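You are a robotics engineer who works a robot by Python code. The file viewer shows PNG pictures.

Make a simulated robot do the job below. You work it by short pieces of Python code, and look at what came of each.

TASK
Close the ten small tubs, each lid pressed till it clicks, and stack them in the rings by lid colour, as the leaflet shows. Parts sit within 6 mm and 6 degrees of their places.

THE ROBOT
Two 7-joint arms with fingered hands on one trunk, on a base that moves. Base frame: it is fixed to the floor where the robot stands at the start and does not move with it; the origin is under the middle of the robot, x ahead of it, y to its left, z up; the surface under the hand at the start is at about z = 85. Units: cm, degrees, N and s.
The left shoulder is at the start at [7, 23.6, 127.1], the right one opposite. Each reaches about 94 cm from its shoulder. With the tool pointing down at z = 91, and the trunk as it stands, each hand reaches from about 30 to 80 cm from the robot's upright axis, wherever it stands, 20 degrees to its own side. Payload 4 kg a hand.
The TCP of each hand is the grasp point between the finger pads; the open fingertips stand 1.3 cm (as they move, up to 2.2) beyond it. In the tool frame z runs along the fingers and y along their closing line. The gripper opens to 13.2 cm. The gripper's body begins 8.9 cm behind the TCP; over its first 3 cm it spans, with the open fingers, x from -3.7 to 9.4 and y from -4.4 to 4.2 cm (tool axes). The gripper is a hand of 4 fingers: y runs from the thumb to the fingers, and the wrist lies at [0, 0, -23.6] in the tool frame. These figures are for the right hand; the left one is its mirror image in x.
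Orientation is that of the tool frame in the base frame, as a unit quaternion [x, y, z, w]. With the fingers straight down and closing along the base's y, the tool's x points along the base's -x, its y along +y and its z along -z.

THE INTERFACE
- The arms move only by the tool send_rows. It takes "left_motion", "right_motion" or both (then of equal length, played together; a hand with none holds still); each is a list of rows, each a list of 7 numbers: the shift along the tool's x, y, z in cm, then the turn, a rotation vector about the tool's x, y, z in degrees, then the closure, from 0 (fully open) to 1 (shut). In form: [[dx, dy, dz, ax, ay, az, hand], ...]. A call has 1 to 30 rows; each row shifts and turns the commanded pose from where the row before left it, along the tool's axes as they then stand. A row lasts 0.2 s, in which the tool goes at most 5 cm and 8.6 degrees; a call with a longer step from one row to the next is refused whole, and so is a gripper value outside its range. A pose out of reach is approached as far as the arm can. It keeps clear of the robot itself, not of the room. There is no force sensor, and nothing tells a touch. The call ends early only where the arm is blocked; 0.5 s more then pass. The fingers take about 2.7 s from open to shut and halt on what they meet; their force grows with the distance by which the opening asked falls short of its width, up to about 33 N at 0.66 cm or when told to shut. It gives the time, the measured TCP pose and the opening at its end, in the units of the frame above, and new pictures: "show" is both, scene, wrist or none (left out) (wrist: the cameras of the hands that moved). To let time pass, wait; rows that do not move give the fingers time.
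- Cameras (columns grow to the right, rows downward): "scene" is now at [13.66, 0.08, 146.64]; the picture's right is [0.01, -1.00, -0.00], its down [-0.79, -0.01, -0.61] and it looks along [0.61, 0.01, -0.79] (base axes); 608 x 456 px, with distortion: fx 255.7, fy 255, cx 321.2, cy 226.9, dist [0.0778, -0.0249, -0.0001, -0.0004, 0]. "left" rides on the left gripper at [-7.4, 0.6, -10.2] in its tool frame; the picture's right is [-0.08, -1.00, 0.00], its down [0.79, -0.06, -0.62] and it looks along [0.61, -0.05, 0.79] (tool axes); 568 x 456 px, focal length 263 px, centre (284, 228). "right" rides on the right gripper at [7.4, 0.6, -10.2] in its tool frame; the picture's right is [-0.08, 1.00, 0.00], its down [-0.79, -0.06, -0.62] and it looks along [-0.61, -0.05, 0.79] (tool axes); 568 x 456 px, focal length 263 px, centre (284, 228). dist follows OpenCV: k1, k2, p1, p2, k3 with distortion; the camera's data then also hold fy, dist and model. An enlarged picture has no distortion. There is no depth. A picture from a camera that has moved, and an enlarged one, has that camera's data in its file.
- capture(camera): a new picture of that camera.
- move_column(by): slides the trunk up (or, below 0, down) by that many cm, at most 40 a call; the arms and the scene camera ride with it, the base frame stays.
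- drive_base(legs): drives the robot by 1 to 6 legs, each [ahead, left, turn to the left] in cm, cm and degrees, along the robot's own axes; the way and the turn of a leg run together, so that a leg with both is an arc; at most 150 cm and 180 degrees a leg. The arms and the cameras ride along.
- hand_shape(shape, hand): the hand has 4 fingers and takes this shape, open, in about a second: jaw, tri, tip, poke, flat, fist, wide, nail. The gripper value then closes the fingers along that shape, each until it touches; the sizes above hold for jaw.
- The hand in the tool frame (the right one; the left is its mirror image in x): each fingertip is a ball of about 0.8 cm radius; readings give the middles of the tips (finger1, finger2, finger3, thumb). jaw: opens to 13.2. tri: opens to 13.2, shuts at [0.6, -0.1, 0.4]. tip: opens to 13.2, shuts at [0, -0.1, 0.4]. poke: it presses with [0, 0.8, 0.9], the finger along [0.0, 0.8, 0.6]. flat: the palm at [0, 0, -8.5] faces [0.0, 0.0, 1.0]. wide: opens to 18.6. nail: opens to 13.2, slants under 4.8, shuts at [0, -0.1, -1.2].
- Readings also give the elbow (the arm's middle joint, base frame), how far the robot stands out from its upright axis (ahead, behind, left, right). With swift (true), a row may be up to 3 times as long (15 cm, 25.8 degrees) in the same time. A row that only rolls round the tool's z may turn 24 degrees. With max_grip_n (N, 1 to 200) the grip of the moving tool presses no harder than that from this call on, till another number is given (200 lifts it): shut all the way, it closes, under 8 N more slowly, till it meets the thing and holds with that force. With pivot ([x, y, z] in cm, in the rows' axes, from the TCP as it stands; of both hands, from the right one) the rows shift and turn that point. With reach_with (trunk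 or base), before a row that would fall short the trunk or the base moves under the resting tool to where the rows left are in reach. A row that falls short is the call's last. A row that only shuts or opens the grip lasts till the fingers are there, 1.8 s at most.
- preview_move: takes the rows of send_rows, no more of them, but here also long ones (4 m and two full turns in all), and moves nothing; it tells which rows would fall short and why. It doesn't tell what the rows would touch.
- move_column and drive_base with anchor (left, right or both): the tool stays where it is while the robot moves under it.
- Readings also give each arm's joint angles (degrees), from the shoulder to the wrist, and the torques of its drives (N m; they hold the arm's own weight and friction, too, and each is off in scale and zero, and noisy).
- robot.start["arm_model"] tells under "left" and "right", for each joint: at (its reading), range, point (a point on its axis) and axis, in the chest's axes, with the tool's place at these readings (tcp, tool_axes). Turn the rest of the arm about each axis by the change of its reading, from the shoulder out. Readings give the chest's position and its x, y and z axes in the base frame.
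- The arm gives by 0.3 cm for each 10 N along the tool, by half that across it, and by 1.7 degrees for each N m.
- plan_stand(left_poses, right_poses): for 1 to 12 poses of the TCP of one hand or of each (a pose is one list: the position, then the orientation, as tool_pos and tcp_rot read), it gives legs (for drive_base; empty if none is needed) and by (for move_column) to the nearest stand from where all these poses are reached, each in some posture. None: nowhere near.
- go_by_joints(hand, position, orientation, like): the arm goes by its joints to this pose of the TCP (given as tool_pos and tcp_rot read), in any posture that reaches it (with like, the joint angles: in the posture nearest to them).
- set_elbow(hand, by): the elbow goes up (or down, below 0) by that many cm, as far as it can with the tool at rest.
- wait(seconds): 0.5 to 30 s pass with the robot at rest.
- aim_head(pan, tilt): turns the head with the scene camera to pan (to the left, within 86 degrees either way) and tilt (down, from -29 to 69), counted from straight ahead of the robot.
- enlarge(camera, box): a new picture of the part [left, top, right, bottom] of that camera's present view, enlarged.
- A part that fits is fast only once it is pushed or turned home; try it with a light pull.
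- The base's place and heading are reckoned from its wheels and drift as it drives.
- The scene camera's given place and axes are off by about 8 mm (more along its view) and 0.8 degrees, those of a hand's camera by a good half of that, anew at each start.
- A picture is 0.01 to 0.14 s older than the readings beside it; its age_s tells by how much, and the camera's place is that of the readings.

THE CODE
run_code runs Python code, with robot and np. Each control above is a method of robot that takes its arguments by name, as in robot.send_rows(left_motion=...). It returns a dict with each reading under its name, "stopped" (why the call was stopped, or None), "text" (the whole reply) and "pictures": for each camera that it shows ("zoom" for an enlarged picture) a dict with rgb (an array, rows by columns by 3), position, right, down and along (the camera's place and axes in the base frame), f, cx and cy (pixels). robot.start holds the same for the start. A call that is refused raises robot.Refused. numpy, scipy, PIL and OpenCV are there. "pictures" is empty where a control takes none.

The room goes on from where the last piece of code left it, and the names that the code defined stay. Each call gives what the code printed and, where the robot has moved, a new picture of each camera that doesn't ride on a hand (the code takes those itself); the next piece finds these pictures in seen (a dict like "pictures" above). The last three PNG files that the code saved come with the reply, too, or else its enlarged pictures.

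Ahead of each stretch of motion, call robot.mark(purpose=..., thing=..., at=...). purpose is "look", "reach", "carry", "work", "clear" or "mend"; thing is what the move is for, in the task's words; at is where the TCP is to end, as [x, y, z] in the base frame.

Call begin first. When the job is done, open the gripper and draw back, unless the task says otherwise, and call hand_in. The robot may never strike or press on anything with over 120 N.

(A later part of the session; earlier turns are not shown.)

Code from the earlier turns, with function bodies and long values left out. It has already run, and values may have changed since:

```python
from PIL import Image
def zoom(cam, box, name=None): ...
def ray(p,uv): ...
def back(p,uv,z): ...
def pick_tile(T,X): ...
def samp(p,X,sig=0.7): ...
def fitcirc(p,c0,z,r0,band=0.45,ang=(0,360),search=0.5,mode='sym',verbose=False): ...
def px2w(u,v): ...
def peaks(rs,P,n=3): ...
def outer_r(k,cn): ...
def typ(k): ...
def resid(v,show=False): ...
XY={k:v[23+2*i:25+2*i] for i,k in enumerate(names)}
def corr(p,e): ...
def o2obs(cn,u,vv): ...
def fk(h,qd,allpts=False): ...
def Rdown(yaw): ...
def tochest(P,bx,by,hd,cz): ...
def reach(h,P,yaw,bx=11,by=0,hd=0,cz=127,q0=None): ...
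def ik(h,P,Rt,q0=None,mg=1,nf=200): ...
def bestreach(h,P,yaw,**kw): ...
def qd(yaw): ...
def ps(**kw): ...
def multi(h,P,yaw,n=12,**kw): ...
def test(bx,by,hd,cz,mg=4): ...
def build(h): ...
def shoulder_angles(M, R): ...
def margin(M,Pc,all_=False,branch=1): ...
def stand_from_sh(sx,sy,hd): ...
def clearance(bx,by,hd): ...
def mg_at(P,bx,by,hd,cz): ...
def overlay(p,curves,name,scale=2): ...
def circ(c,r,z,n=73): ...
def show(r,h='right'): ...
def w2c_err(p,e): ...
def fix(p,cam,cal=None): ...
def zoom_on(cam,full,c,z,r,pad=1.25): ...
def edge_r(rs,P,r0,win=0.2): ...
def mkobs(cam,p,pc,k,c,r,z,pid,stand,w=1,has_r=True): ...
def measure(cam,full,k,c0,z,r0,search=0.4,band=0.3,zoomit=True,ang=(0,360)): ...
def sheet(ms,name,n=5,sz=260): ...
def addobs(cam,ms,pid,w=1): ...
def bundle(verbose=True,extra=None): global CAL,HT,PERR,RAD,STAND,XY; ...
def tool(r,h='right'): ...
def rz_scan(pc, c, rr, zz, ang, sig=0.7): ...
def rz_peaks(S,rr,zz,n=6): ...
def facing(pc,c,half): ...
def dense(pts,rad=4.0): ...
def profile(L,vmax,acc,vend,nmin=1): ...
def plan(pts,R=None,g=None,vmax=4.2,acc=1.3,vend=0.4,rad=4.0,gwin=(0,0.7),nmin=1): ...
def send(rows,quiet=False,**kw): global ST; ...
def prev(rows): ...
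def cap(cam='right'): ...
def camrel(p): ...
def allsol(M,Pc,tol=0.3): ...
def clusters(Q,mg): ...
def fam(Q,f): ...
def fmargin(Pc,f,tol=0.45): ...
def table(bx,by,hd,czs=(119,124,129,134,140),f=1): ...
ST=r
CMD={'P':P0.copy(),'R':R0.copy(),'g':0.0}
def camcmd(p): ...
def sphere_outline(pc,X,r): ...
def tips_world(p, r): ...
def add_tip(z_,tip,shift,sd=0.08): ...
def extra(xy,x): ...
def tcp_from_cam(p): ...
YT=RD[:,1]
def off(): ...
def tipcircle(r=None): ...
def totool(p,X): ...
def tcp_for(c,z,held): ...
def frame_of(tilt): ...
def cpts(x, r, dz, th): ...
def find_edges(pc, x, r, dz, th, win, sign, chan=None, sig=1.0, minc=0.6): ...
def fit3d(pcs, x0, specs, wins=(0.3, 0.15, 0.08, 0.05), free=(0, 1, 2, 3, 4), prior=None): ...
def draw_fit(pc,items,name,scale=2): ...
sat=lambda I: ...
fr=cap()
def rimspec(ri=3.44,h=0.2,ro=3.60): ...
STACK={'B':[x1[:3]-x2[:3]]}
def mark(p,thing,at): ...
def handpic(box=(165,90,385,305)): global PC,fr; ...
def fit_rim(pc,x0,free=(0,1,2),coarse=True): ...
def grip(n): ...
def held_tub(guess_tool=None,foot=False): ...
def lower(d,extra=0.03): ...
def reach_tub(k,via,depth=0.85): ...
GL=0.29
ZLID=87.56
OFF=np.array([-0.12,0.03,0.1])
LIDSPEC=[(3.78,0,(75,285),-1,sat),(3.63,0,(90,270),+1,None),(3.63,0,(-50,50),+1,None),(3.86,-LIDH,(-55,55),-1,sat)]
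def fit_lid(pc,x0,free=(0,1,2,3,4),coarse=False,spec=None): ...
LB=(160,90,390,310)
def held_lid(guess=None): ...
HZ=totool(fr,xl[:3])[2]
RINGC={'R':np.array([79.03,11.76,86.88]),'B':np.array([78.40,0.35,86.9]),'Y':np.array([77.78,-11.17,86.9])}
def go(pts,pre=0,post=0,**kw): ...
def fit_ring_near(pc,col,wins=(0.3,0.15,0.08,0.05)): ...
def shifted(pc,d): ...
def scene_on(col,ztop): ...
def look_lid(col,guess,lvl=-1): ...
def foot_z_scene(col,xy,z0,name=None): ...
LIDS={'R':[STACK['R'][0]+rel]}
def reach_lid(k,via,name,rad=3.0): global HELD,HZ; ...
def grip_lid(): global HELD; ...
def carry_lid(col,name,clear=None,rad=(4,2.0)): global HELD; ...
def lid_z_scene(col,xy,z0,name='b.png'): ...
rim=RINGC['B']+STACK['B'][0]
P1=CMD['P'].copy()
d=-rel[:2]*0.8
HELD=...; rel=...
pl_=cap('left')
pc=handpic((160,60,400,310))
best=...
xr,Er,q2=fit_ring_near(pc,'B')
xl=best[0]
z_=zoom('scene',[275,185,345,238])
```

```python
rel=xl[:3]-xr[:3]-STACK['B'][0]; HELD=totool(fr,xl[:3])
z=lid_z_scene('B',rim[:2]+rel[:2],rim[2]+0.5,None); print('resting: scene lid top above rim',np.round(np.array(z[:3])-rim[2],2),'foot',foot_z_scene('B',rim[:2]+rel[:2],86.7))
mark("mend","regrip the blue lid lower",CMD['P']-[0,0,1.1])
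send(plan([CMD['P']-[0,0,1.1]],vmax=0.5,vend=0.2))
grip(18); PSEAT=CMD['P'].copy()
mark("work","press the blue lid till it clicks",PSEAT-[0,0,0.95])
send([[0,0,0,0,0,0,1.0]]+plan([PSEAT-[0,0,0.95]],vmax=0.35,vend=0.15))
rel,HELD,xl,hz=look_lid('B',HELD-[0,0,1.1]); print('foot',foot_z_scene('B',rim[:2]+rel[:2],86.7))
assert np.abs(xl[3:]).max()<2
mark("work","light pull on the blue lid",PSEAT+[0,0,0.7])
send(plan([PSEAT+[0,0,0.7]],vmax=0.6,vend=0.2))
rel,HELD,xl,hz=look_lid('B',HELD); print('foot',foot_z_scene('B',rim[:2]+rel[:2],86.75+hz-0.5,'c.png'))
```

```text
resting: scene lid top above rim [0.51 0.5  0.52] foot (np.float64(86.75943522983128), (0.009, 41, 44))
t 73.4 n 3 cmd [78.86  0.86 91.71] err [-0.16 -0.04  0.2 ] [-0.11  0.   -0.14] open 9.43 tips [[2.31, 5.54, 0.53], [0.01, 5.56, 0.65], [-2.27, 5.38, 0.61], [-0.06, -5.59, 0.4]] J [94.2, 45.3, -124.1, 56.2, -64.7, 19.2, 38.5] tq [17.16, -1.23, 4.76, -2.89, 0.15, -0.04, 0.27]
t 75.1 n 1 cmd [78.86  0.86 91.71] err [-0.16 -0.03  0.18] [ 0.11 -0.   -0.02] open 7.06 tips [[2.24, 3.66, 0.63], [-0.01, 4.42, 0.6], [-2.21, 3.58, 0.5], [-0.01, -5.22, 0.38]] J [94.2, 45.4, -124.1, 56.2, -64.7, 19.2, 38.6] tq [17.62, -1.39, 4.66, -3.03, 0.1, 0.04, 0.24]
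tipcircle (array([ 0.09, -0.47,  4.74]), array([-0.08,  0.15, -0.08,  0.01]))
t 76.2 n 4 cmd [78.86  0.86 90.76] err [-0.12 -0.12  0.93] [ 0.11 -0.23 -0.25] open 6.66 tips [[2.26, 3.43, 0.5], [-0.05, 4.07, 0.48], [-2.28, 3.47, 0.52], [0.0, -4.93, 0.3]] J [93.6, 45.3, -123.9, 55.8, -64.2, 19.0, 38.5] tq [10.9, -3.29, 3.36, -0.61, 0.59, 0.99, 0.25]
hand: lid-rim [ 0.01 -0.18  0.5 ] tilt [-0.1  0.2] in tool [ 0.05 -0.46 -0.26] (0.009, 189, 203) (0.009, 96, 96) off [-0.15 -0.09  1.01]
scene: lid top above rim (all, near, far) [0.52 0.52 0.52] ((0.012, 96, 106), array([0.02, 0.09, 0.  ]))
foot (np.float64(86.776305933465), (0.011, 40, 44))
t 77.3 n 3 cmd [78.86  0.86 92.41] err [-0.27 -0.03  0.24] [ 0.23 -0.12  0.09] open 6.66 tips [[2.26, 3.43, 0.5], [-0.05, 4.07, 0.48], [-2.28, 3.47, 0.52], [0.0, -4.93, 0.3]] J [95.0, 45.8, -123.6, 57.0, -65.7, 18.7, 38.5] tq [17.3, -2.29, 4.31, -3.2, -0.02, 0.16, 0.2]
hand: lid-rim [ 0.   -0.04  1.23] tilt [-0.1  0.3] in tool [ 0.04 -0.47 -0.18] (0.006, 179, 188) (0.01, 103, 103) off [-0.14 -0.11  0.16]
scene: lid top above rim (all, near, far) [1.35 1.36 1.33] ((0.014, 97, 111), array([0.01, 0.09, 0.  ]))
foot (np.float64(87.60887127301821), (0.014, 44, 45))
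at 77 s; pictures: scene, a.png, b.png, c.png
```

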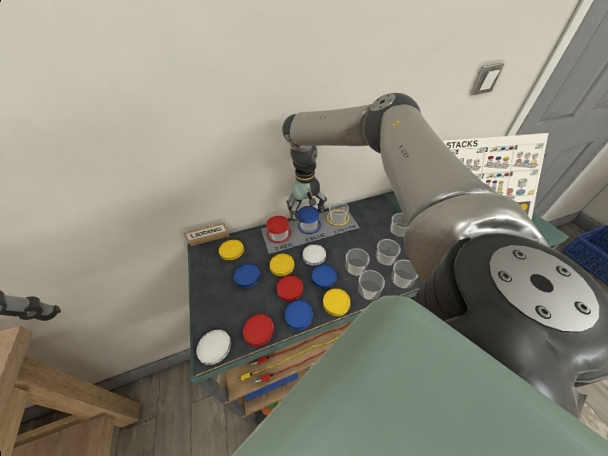

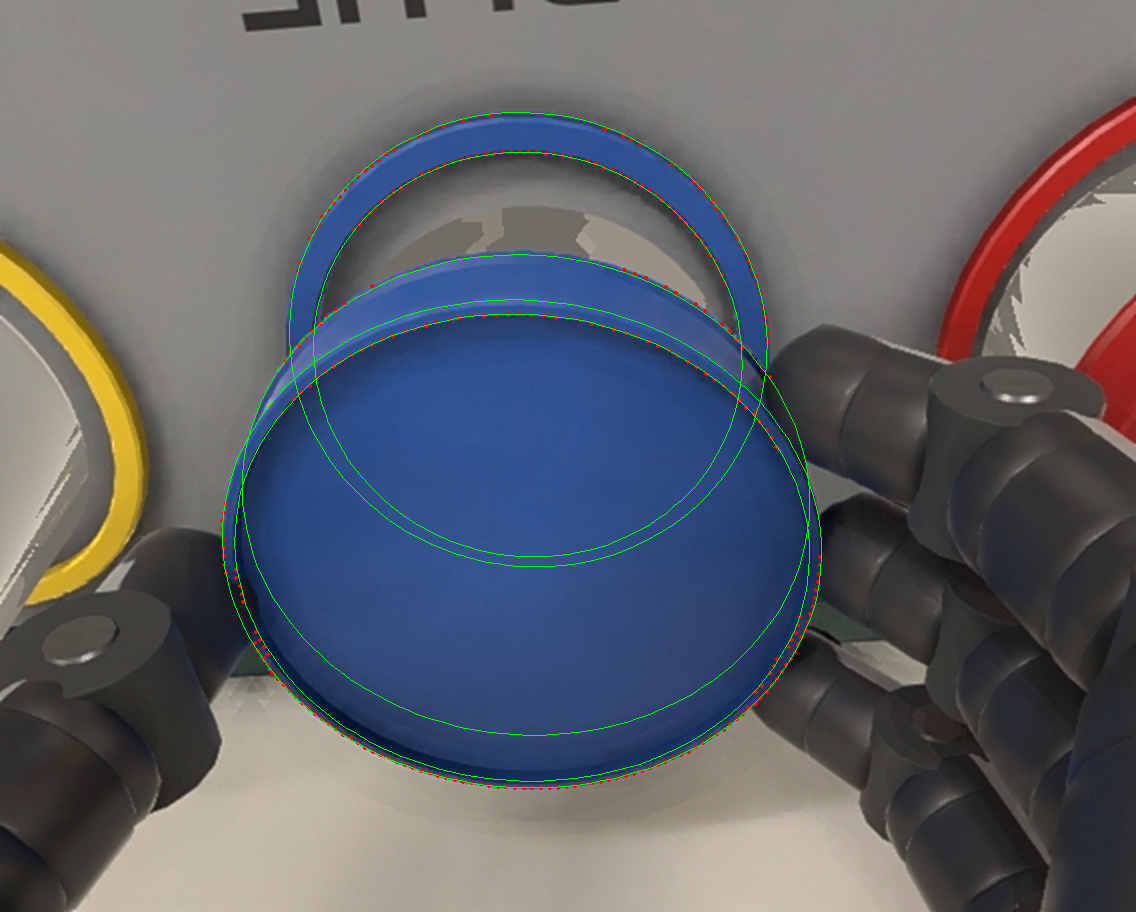

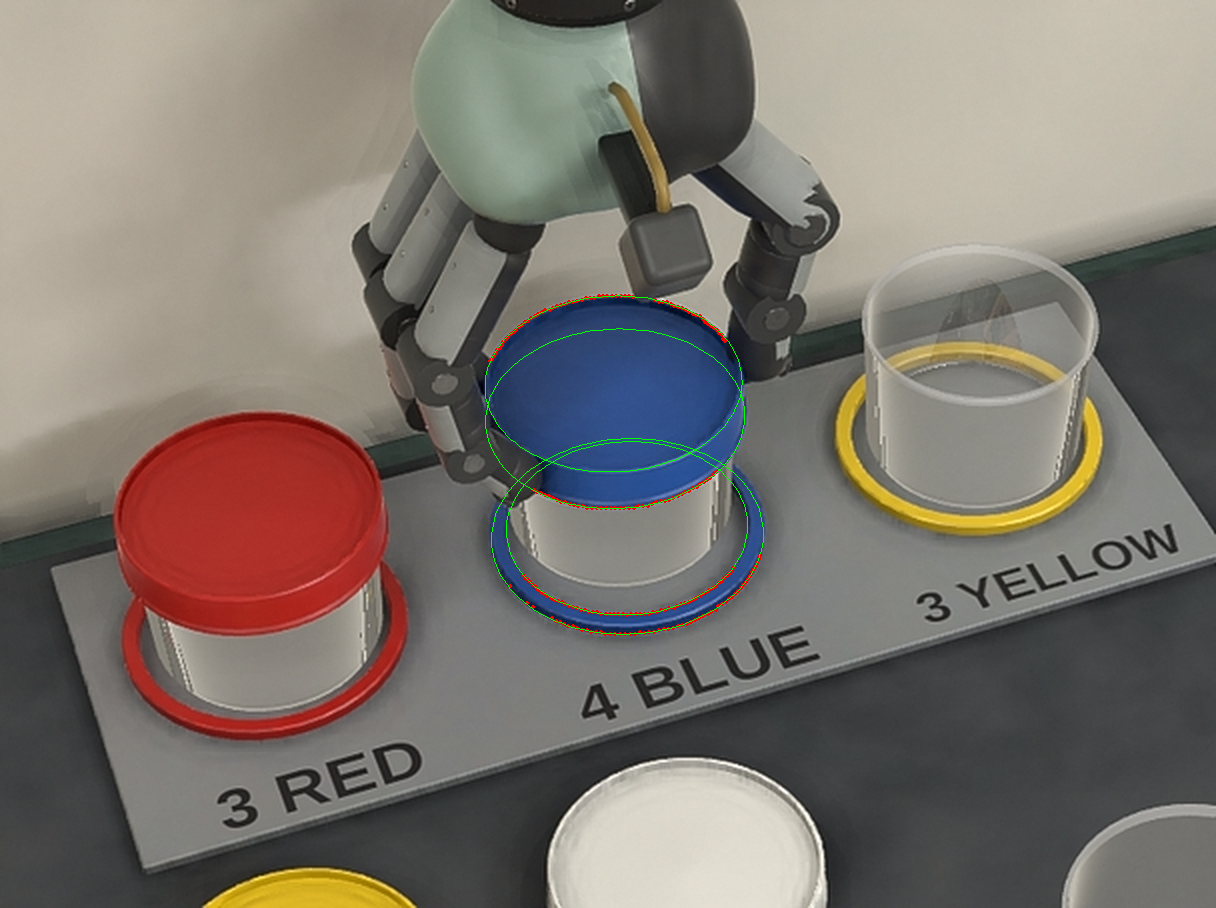

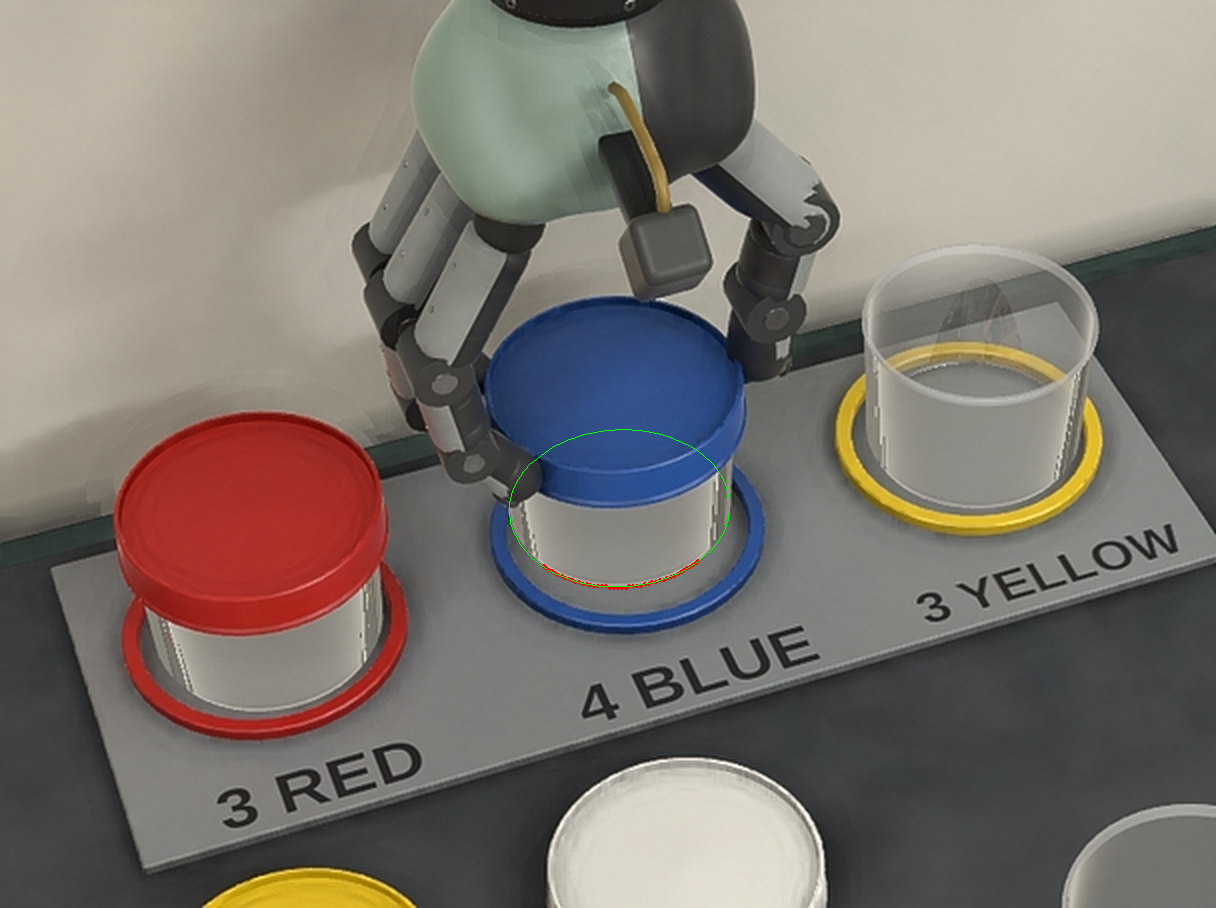

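```python
def set_back(col,rel,hz,aim=(0,0),name=''):
    cur=STACK[col][-1][:2]+rel[:2]; d=np.r_[(np.array(aim)-cur)*0.75,-(hz-0.52)-0.08]; P1=CMD['P'].copy()
    mark("carry",name,P1+d); print('set back by',d.round(2))
    send(plan([P1+[d[0],d[1],0.4*d[2]],P1+d],vmax=0.5,vend=0.15,rad=0.2))
    mark("clear",name,CMD['P']+[0,0,4])
    send([[0,0,0,0,0,0,GL]])
    rel,it,xl,hz=look_lid(col,HELD)
    LIDS.setdefault(col,[]).append(np.r_[STACK[col][-1][:2]+rel[:2],STACK[col][-1][2]+0.5]); print('closed at',LIDS[col][-1].round(2),'height',round(hz,2),'tilt',xl[3:].round(1))
set_back('B',rel,hz,name="closed blue tub")
def reach_lid(k,via,name,rad=3.0):
    global HZ,HELD
    tg=np.r_[XY[k],ZLID+0.02]+0.25*YT-OFF; mark("reach",name,tg)
    go(list(via)+[tg+[0,0,4.5],tg],g=GL,rad=rad,gwin=(0.3,0.6),vend=0.2)
    pc=handpic(LB); x,E,q=fit_lid(pc,np.r_[XY[k],ZLID,0,0],coarse=True); it=totool(fr,x[:3]); draw_fit(pc,[(x,E)],'c.png')
    print('lid on mat',x.round(2),q,'in tool',it.round(2),'off',off().round(2)); HZ=it[2]
    assert abs(it[0])<0.45 and abs(it[1]+0.2)<0.55 and -0.2<it[2]<0.16,'not centred'
reach_lid('Y3',[CMD['P']+[0,0,4.5],np.r_[78.5,22,CMD['P'][2]+4.0]],"yellow lid",rad=[2.5,4,3])
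```

```text
set back by [-0.17 -0.1  -0.91]
t 78.4 n 3 cmd [78.7   0.76 91.5 ] err [-0.28 -0.23  0.29] [ 0.11 -0.12 -0.14] open 6.66 tips [[2.26, 3.43, 0.5], [-0.05, 4.07, 0.48], [-2.28, 3.47, 0.52], [0.0, -4.93, 0.3]] J [94.0, 46.2, -123.4, 57.2, -64.8, 18.3, 38.5] tq [17.13, -1.41, 4.63, -2.77, 0.01, -0.12, 0.25]
t 80.2 n 1 cmd [78.7   0.76 91.5 ] err [-0.29 -0.24  0.25] [ 0.   -0.   -0.14] open 9.48 tips [[2.23, 5.52, 0.66], [0.01, 5.54, 0.5], [-2.24, 5.55, 0.6], [0.04, -5.65, 0.3]] J [94.0, 46.2, -123.4, 57.2, -64.8, 18.3, 38.5] tq [17.71, -1.73, 4.75, -2.86, 0.08, 0.07, 0.26]
hand: lid-rim [-0.25 -0.32  0.52] tilt [-0.2  0.2] in tool [ 0.04 -0.45 -0.22] (0.008, 192, 214) (0.01, 101, 101) off [-0.33 -0.08  0.31]
scene: lid top above rim (all, near, far) [0.5  0.5  0.51] ((0.013, 109, 118), array([0.02, 0.08, 0.  ]))
closed at [-0.03 -0.15  5.12] height 0.5 tilt [-0.2  0.2]
t 83.1 n 12 cmd [78.58 28.57 87.48] err [-0.1   0.15  0.28] [ 0.   -0.    0.09] open 9.46 tips [[2.23, 5.52, 0.66], [0.01, 5.54, 0.5], [-2.24, 5.55, 0.6], [0.04, -5.65, 0.3]] J [81.6, 2.8, -131.8, 19.9, -63.4, 35.0, 53.1] tq [21.84, -0.54, 1.8, -4.52, 0.02, -0.02, 0.2]
lid on mat [78.41 28.38 87.58 -0.32  0.09] (0.009, 272, 281) in tool [ 0.06 -0.38  0.1 ] off [-0.09  0.19  0.19]
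at 83 s; pictures: scene, a.png, b.png, c.png
```

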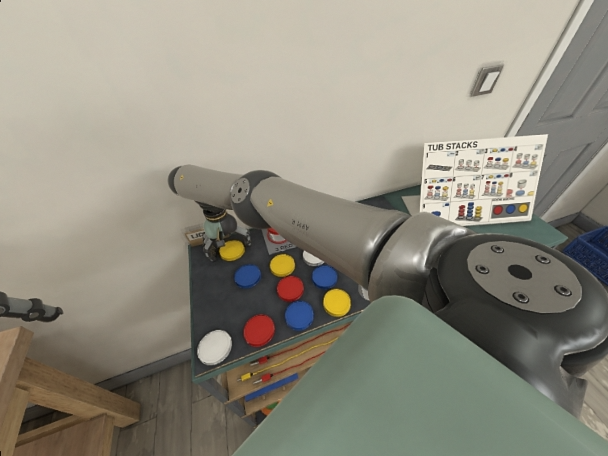

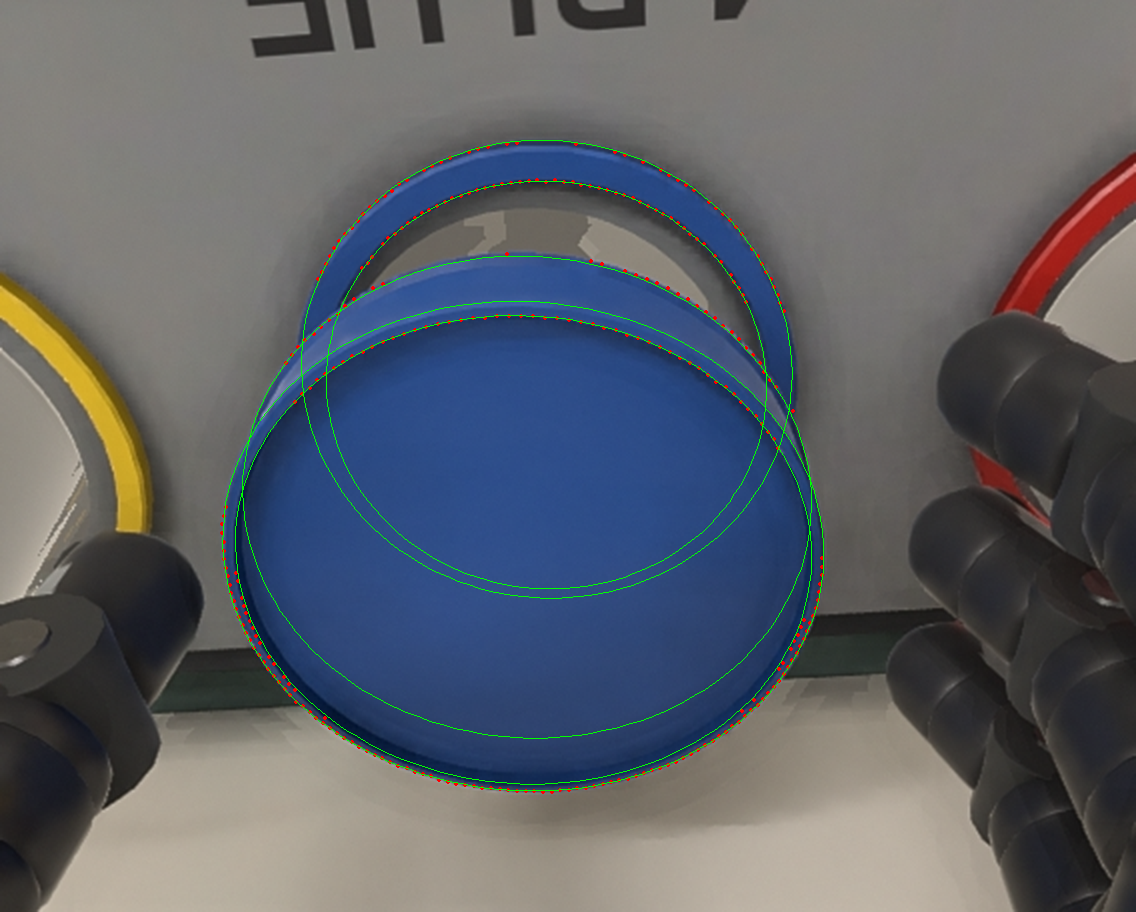

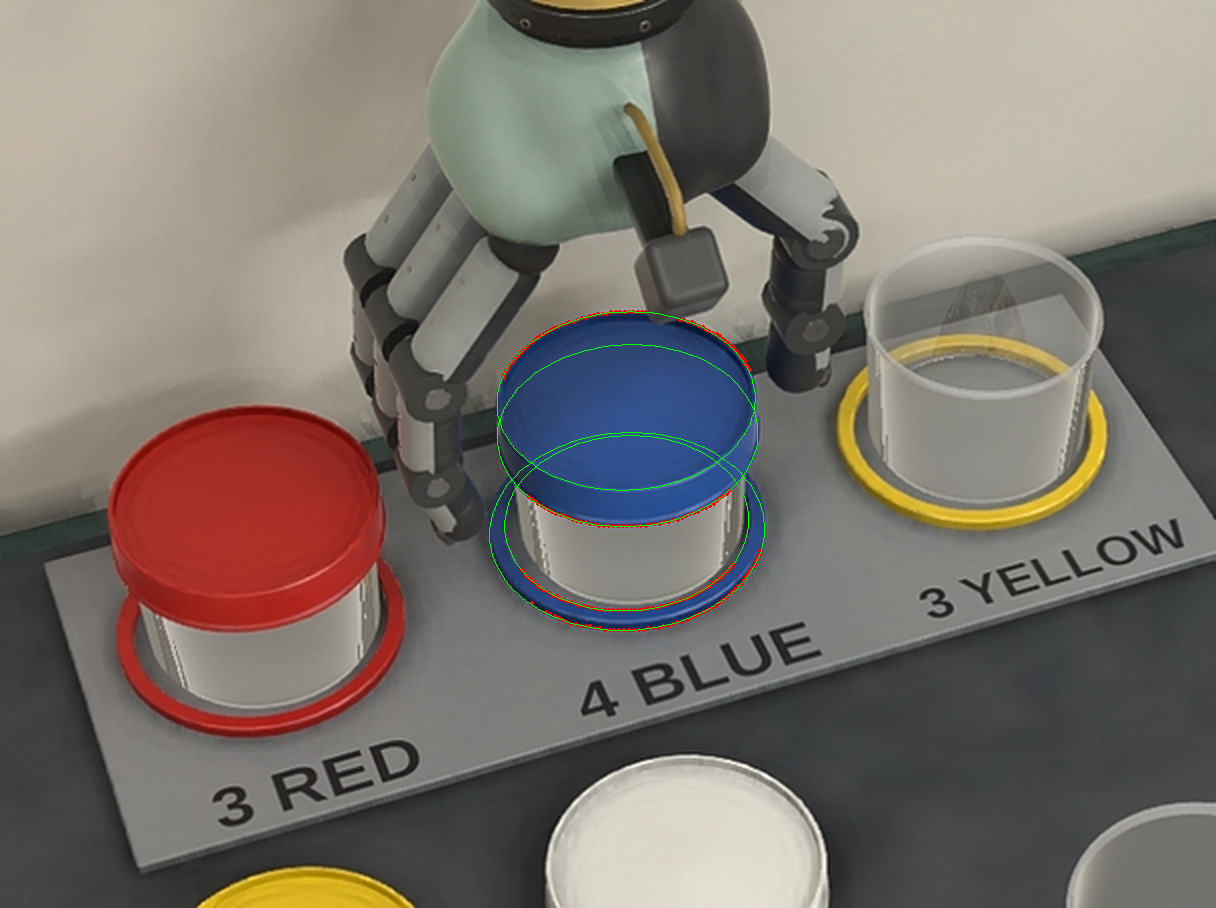

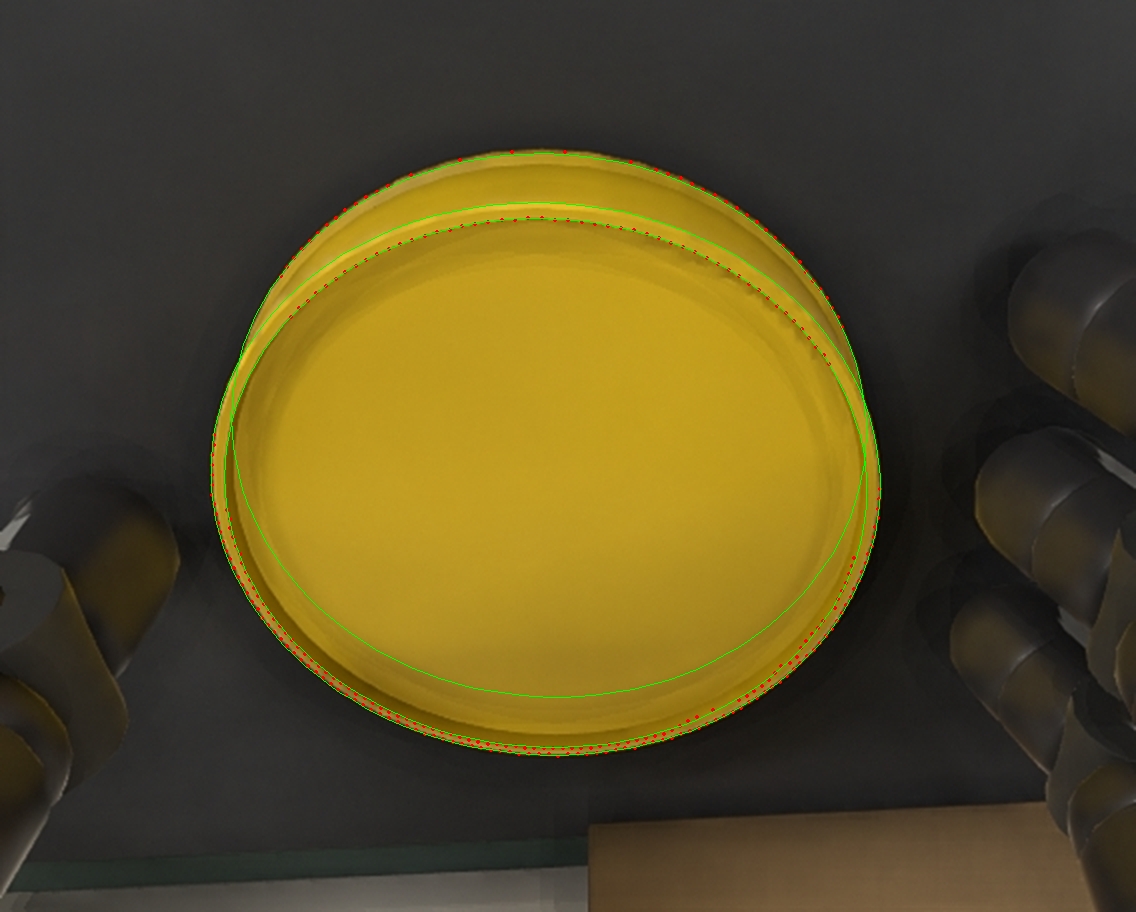

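```python
def set_on(col,rel,hz,to=0.85,name=''):
    global HELD
    P1=CMD['P'].copy(); d=-rel[:2]*0.62; dz=-(hz-to)
    mark("work",name,P1+[d[0],d[1],dz])
    send(plan([P1+[d[0],d[1],0.3*dz],P1+[d[0],d[1],dz]],vmax=0.45,vend=0.2,rad=0.2))
    rel,HELD,xl,hz=look_lid(col,HELD); return rel,xl,hz
grip_lid()
rel,xl,hz=carry_lid('Y',"yellow lid to the yellow tub",clear=96.0)
assert np.linalg.norm(rel[:2])<0.45 and np.abs(xl[3:]).max()<3
rel,xl,hz=set_on('Y',rel,hz,to=0.5,name="yellow lid onto the tub")
```

```text
t 84.7 n 1 cmd [78.58 28.57 87.48] err [-0.08  0.12  0.29] [-0.11  0.   -0.02] open 7.09 tips [[2.4, 3.74, 0.66], [0.03, 4.4, 0.47], [-2.31, 3.68, 0.54], [-0.02, -5.18, 0.29]] J [81.6, 2.8, -131.8, 20.0, -63.4, 34.9, 53.1] tq [21.45, -1.27, 1.64, -4.92, 0.06, 0.03, 0.25]
tipcircle (array([ 0.1 , -0.41,  4.77]), array([-0.02,  0.04, -0.02,  0.  ]))
held lid [78.41 28.33 87.55 -0.35 -0.  ] (0.008, 258, 272) in tool [ 0.08 -0.4   0.14] tips [ 0.1  -0.41  4.77]
t 88.6 n 17 cmd [ 78.03 -10.94  93.6 ] err [ 0.09 -0.08  0.05] [ 0.   -0.   -0.02] open 6.89 tips [[2.22, 3.68, 0.44], [0.01, 4.28, 0.53], [-2.29, 3.73, 0.48], [-0.08, -4.9, 0.33]] J [91.5, 54.1, -117.6, 47.3, -70.3, 18.2, 20.5] tq [16.14, -0.71, 4.37, -2.5, 0.19, -0.05, 0.25]
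hand: lid-rim [0.2  0.04 2.04] tilt [ 0.1 -0.3] in tool [ 0.05 -0.37  0.17] (0.009, 211, 229) (0.009, 108, 108) off [ 0.15 -0.15  0.12]
scene: lid top above rim (all, near, far) [2.01 2.   2.03] ((0.018, 70, 114), array([0.03, 0.06, 0.  ]))
t 89.8 n 4 cmd [ 77.91 -10.96  92.09] err [-0.15 -0.13  0.2 ] [ 0.   -0.   -0.02] open 6.89 tips [[2.22, 3.68, 0.44], [0.01, 4.28, 0.53], [-2.29, 3.73, 0.48], [-0.08, -4.9, 0.33]] J [89.7, 54.3, -117.0, 47.7, -68.7, 17.8, 21.1] tq [15.57, -0.64, 4.08, -2.48, 0.02, 0.03, 0.24]
hand: lid-rim [-0.12  0.03  0.58] tilt [ 0.1 -0. ] in tool [ 0.06 -0.37  0.14] (0.008, 196, 218) (0.006, 115, 115) off [-0.21  0.06  0.14]
scene: lid top above rim (all, near, far) [0.61 0.6  0.63] ((0.013, 90, 108), array([0.01, 0.07, 0.  ]))
at 90 s; pictures: scene, a.png, b.png
```

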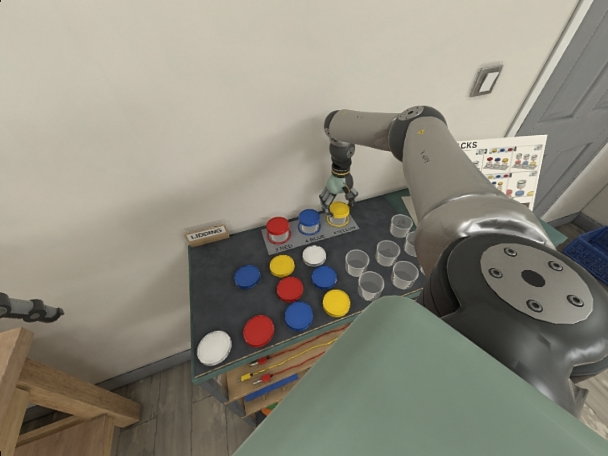

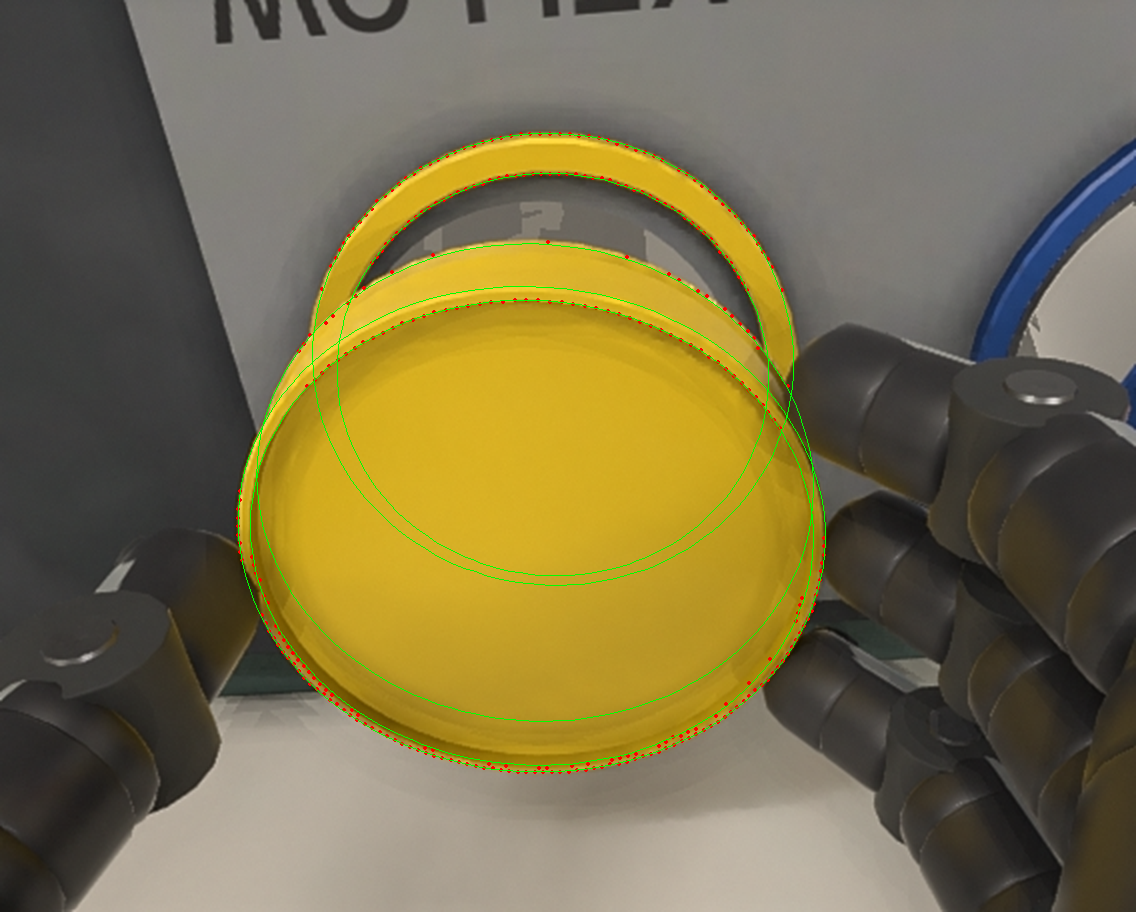

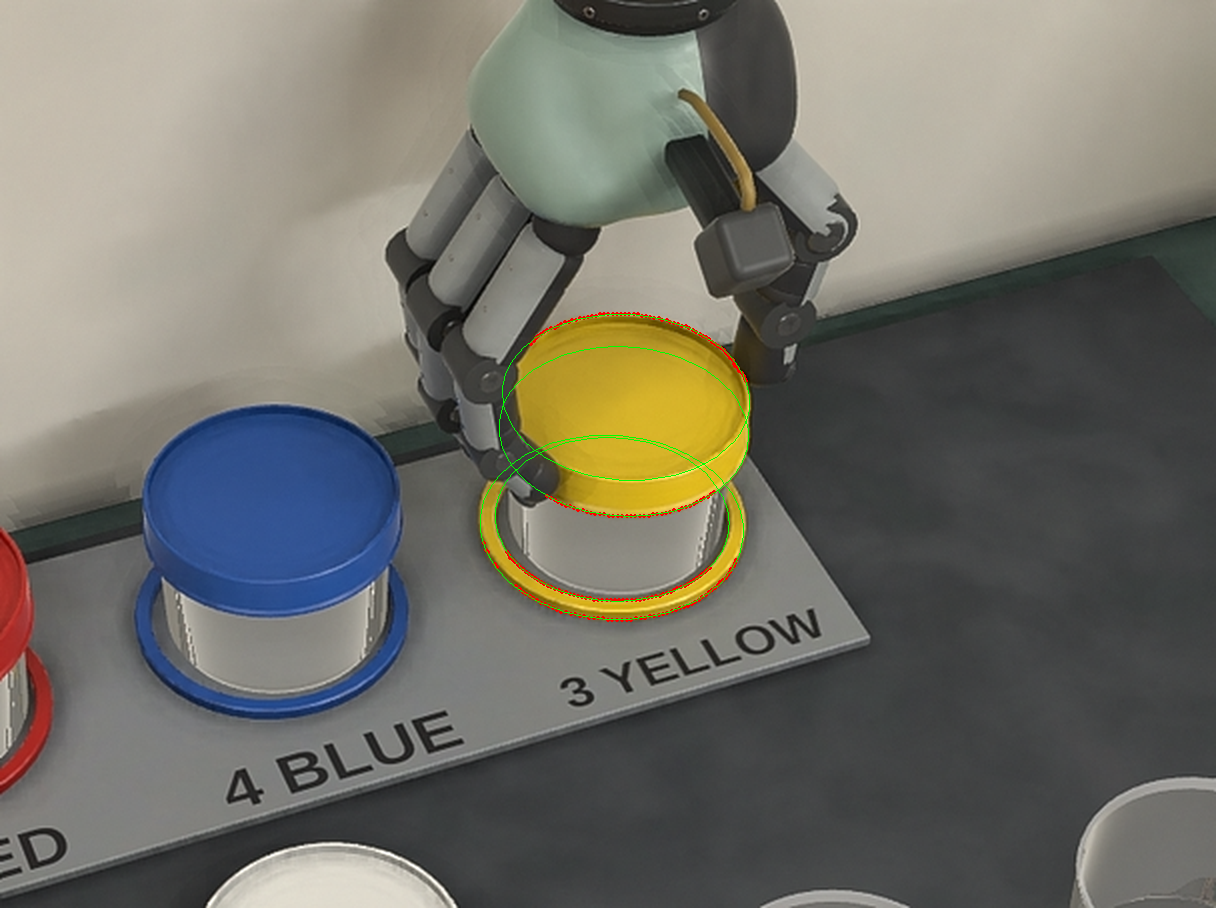

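```python
def press_pull(col,hz,name,lean=0.3,deep=1.05):
    global HELD
    rim=RINGC[col]+STACK[col][-1]; lvl=len(STACK[col])-1
    PS=CMD['P']-[0,0,max(hz-0.52,0)] if lean else CMD['P']+[0,0,0.25]
    mark("work","press the "+name+" till it clicks",PS-[0,0,deep])
    if lean: send(plan([PS-[0,0,lean]],vmax=0.3,vend=0.15),quiet=True)
    send([[0,0,0,0,0,0,1.0]]+plan([PS-[0,0,deep]],vmax=0.3,vend=0.15),max_grip_n=18)
    rel,HELD,xl,hz=look_lid(col,HELD); f0=foot_z_scene(col,rim[:2]+rel[:2],rim[2]-4.73); print('foot pressed',round(f0[0]-rim[2],2),f0[1])
    assert np.abs(xl[3:]).max()<2 and hz<0.68 and ST['right_opening']>6.3,'check the lid'
    h0=hz
    mark("work","light pull on the "+name,PS+[0,0,0.6])
    send(plan([PS+[0,0,0.6]],vmax=0.6,vend=0.2))
    rel,HELD,xl,hz=look_lid(col,HELD); f1=foot_z_scene(col,rim[:2]+rel[:2],f0[0]+hz-h0,'c.png')
    print('lid rose',round(hz-h0,2),'foot rose',round(f1[0]-f0[0],2),f1[1])
    return rel,hz,(hz-h0>0.3 and abs(f1[0]-f0[0]-(hz-h0))<0.15 and f1[1][1]>20)
rel,hz,ok=press_pull('Y',hz,"yellow lid"); print('fast:',ok)
```

```text
t 91.4 n 4 cmd [ 77.91 -10.96  90.95] err [-0.14 -0.09  1.05] [-0.12 -0.34 -0.02] open 6.8 tips [[2.28, 3.64, 0.5], [0.01, 4.28, 0.53], [-2.36, 3.61, 0.53], [-0.08, -4.9, 0.33]] J [88.9, 54.1, -116.8, 47.3, -68.0, 17.8, 21.1] tq [8.05, -1.55, 2.31, -0.67, -0.2, 0.64, 0.26]
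hand: lid-rim [-0.09  0.03  0.3 ] tilt [-0.4 -0.2] in tool [ 0.04 -0.35  0.04] (0.009, 201, 214) (0.008, 118, 118) off [-0.26 -0.05  0.91]
scene: lid top above rim (all, near, far) [0.46 0.44 0.49] ((0.017, 70, 100), array([0.02, 0.07, 0.  ]))
foot pressed -4.77 (0.014, 41, 45)
t 92.4 n 3 cmd [ 77.91 -10.96  92.6 ] err [-0.28  0.    0.24] [-0.   -0.11 -0.02] open 6.79 tips [[2.28, 3.64, 0.5], [0.01, 4.28, 0.53], [-2.36, 3.61, 0.53], [-0.08, -4.9, 0.33]] J [90.3, 54.9, -116.5, 48.6, -69.6, 17.1, 21.1] tq [15.24, -1.58, 4.28, -3.05, 0.02, 0.18, 0.21]
hand: lid-rim [-0.21  0.1   1.22] tilt [-0.   0.2] in tool [ 0.05 -0.35  0.16] (0.008, 196, 210) (0.008, 104, 104) off [-0.25 -0.03  0.29]
scene: lid top above rim (all, near, far) [1.19 1.2  1.17] ((0.015, 84, 103), array([0.01, 0.06, 0.  ]))
lid rose 0.72 foot rose 0.66 (0.012, 40, 43)
fast: True
at 92 s; pictures: scene, a.png, b.png, c.png
```

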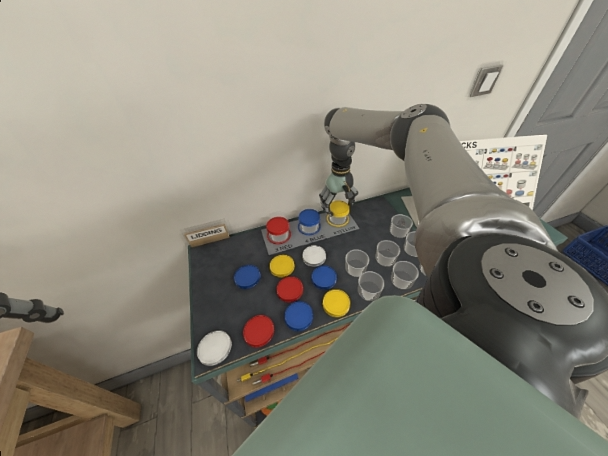

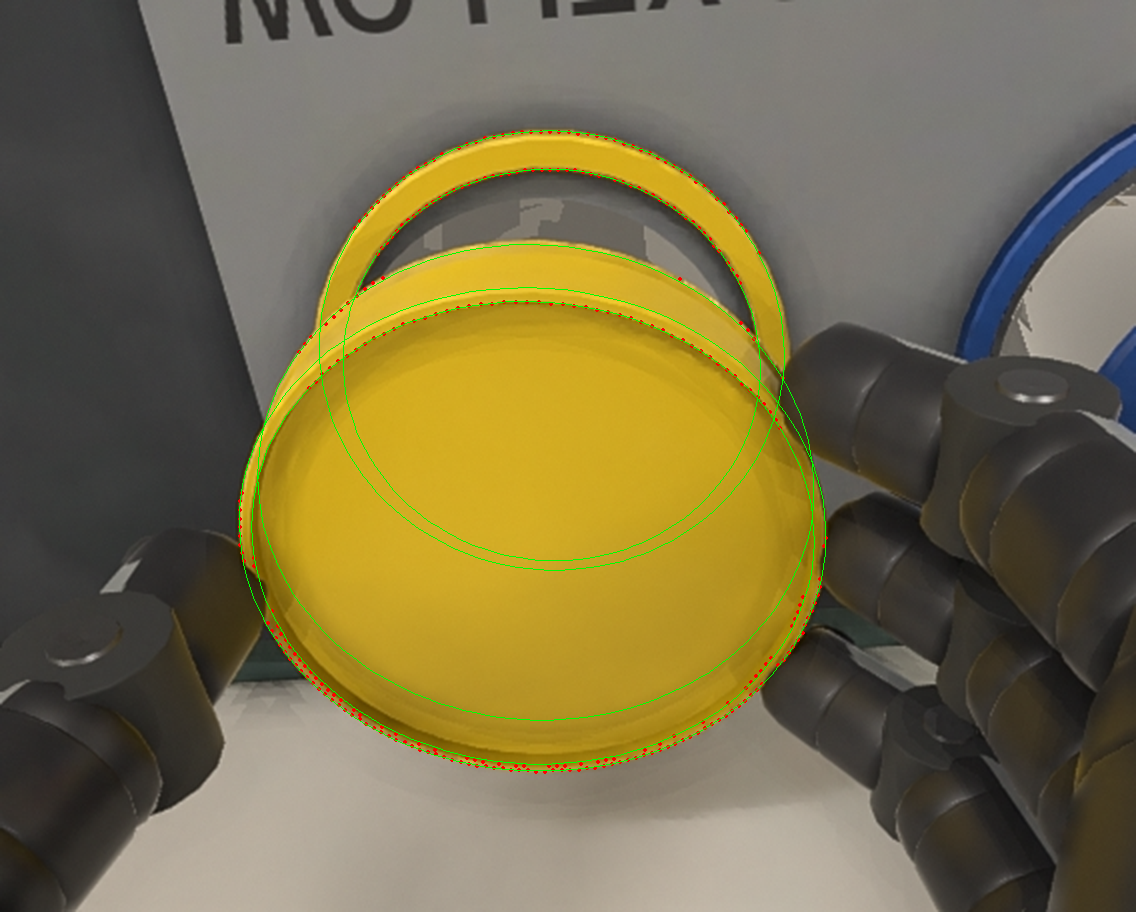

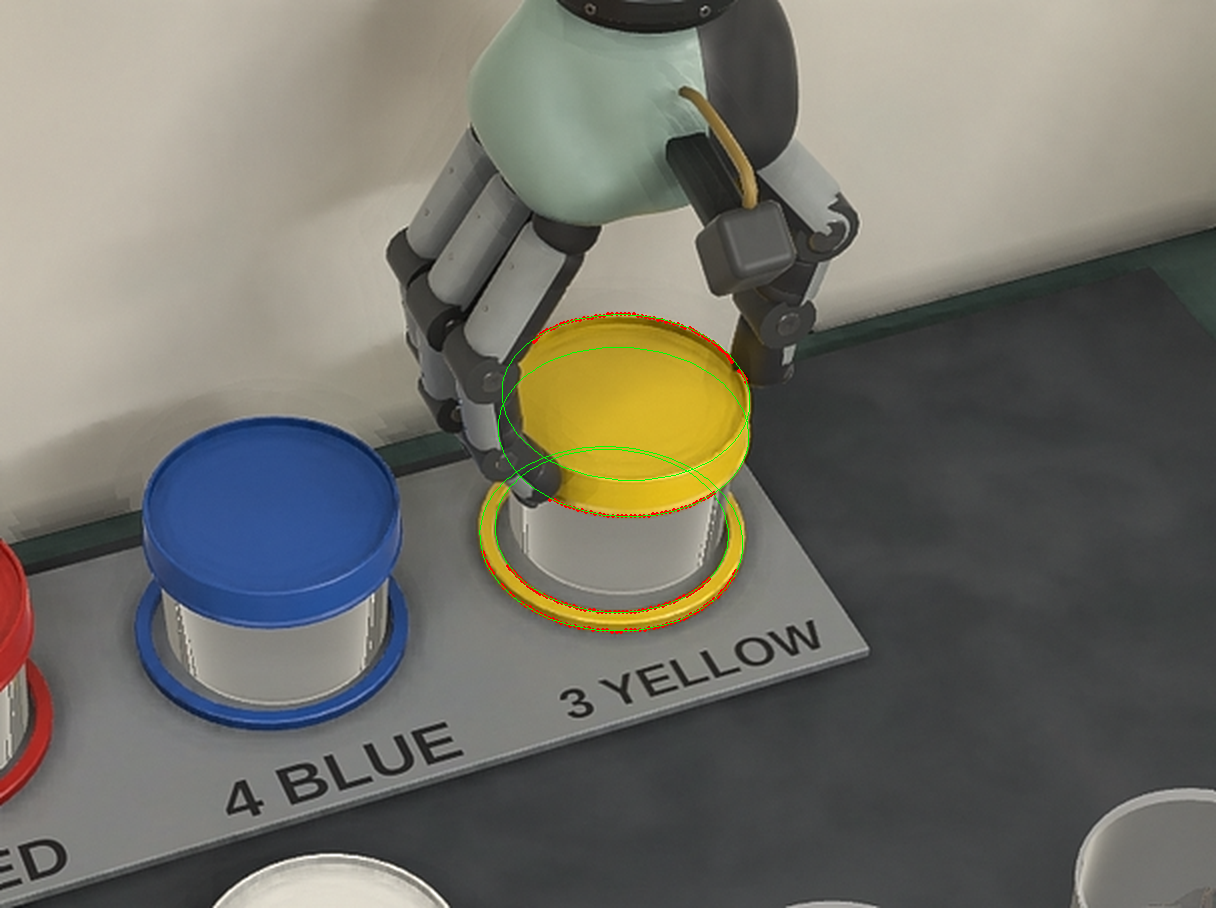

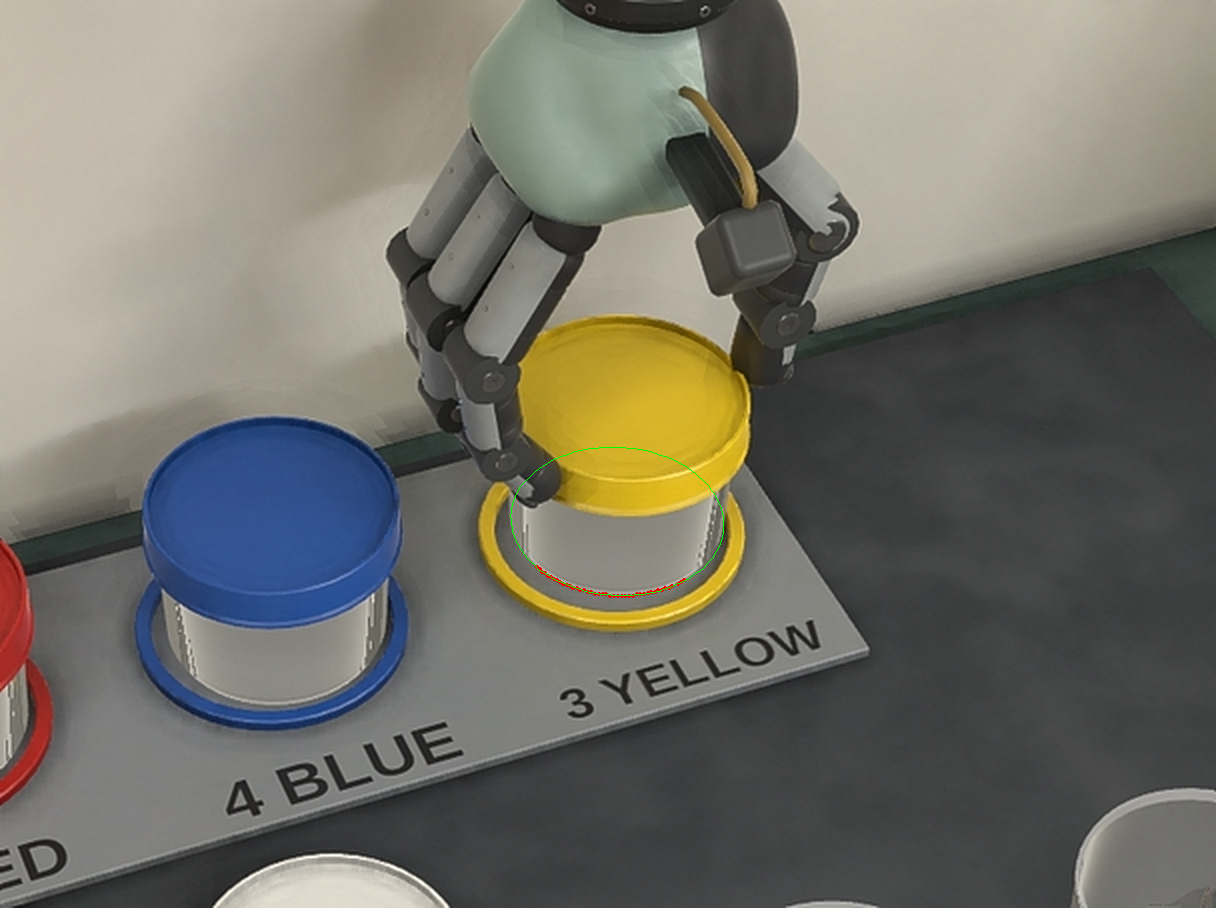

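```python
def set_back(col,rel,hz,aim=(0,0),name=''):
    cur=STACK[col][-1][:2]+rel[:2]; d=np.r_[(np.array(aim)-cur)*0.55,-(hz-0.52)-0.08]; P1=CMD['P'].copy()
    mark("carry",name,P1+d); print('set back by',d.round(2))
    send(plan([P1+[d[0],d[1],0.4*d[2]],P1+d],vmax=0.5,vend=0.15,rad=0.2),quiet=True)
    mark("clear",name,CMD['P']+[0,0,4])
    send([[0,0,0,0,0,0,GL]])
    rel,it,xl,hz=look_lid(col,HELD)
    LIDS.setdefault(col,[]).append(np.r_[STACK[col][-1][:2]+rel[:2],STACK[col][-1][2]+0.5]); print('closed at',LIDS[col][-1].round(2),'height',round(hz,2),'tilt',xl[3:].round(1))
set_back('Y',rel,hz,name="closed yellow tub")
s0=fix(robot.start['pictures']['scene'],'scene'); sN=fix(cap('scene'),'scene')
A,B=back(s0,[[443,228],[606,266.5]],87.3); u=(B-A)/np.linalg.norm(B-A); d=ray(sN,(423,143))[0]
t=((A-sN['position'])@u)/(d@u); TLc_=sN['position']+t*d; print('leaflet bottom-left',A.round(1),'dir',u.round(2),'top-left',TLc_.round(1))
d=ray(sN,(548,134))[0]; t=(TLc_[2]-sN['position'][2])/d[2]; print('top-right',(sN['position']+t*d).round(1))
for k in ('T02','T01','T12','T22','T11','T10','T00'):
    print(k,[[fmargin(tochest(np.r_[XY[k],z],12.0,21.4,-2,cz)[0],1)[0] for z in(90,94,98,102)] for cz in(138,141,143)])
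for k in ('B1','R3','Y2','B4'):
    print(k,[[fmargin(tochest(np.r_[XY[k],z],12.0,21.4,-2,cz)[0],1)[0] for z in(87.5,98,106)] for cz in(138,141,143)])
for k in 'RBY':
    print(k,[[fmargin(tochest(np.r_[RINGC[k][:2],z],12.0,21.4,-2,cz)[0],1)[0] for z in(95,101,112)] for cz in(138,141,143)])
```

```text
set back by [ 0.08  0.05 -0.75]
t 94.6 n 1 cmd [ 77.99 -10.91  91.85] err [-0.17 -0.09  0.13] [ 0.   -0.   -0.02] open 9.3 tips [[2.38, 5.54, 0.47], [-0.08, 5.54, 0.44], [-2.25, 5.52, 0.55], [0.02, -5.75, 0.36]] J [89.1, 54.3, -116.5, 47.5, -68.7, 17.5, 20.9] tq [15.68, -0.75, 4.02, -2.94, 0.07, 0.1, 0.23]
hand: lid-rim [-0.16 -0.01  0.47] tilt [0.  0.2] in tool [ 0.07 -0.35  0.  ] (0.01, 229, 244) (0.007, 118, 118) off [-0.25 -0.09  0.14]
scene: lid top above rim (all, near, far) [0.51 0.5  0.52] ((0.016, 106, 125), array([0.01, 0.07, 0.  ]))
closed at [-0.1  -0.2   5.11] height 0.51 tilt [0.  0.2]
leaflet bottom-left [ 60.  -35.8  87.3] dir [-0.31 -0.95  0.  ] top-left [ 76.3 -41.1 111.6]
top-right [ 63.  -81.8 111.6]
T02 [[24, 18, -1, -1], [30, 22, 15, -1], [32, 27, 19, 12]]
T01 [[24, 19, 13, 9], [27, 24, 16, 12], [30, 24, 21, 15]]
T12 [[25, 19, 15, 10], [28, 24, 19, 15], [30, 25, 21, 16]]
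T22 [[25, 22, 19, 15], [28, 24, 21, 18], [29, 26, 22, 19]]
T11 [[25, 20, 18, 13], [27, 24, 21, 16], [28, 24, 22, 19]]
T10 [[24, 21, 20, 18], [27, 24, 22, 19], [27, 25, 22, 19]]
T00 [[21, 16, 12, 7], [24, 19, 15, 10], [27, 22, 16, 13]]
B1 [[15, 17, 18], [14, 16, 18], [13, 16, 17]]
R3 [[18, 19, 20], [19, 19, 20], [19, 18, 19]]
Y2 [[24, 13, 7], [25, 16, 9], [26, 18, 10]]
B4 [[24, 22, 16], [24, 24, 18], [24, 24, 19]]
R [[19, 19, 15], [16, 19, 16], [15, 19, 17]]
B [[21, 19, 15], [22, 20, 16], [22, 21, 18]]
Y [[21, 18, 13], [22, 19, 15], [23, 21, 16]]
at 95 s; pictures: scene, a.png, b.png
```

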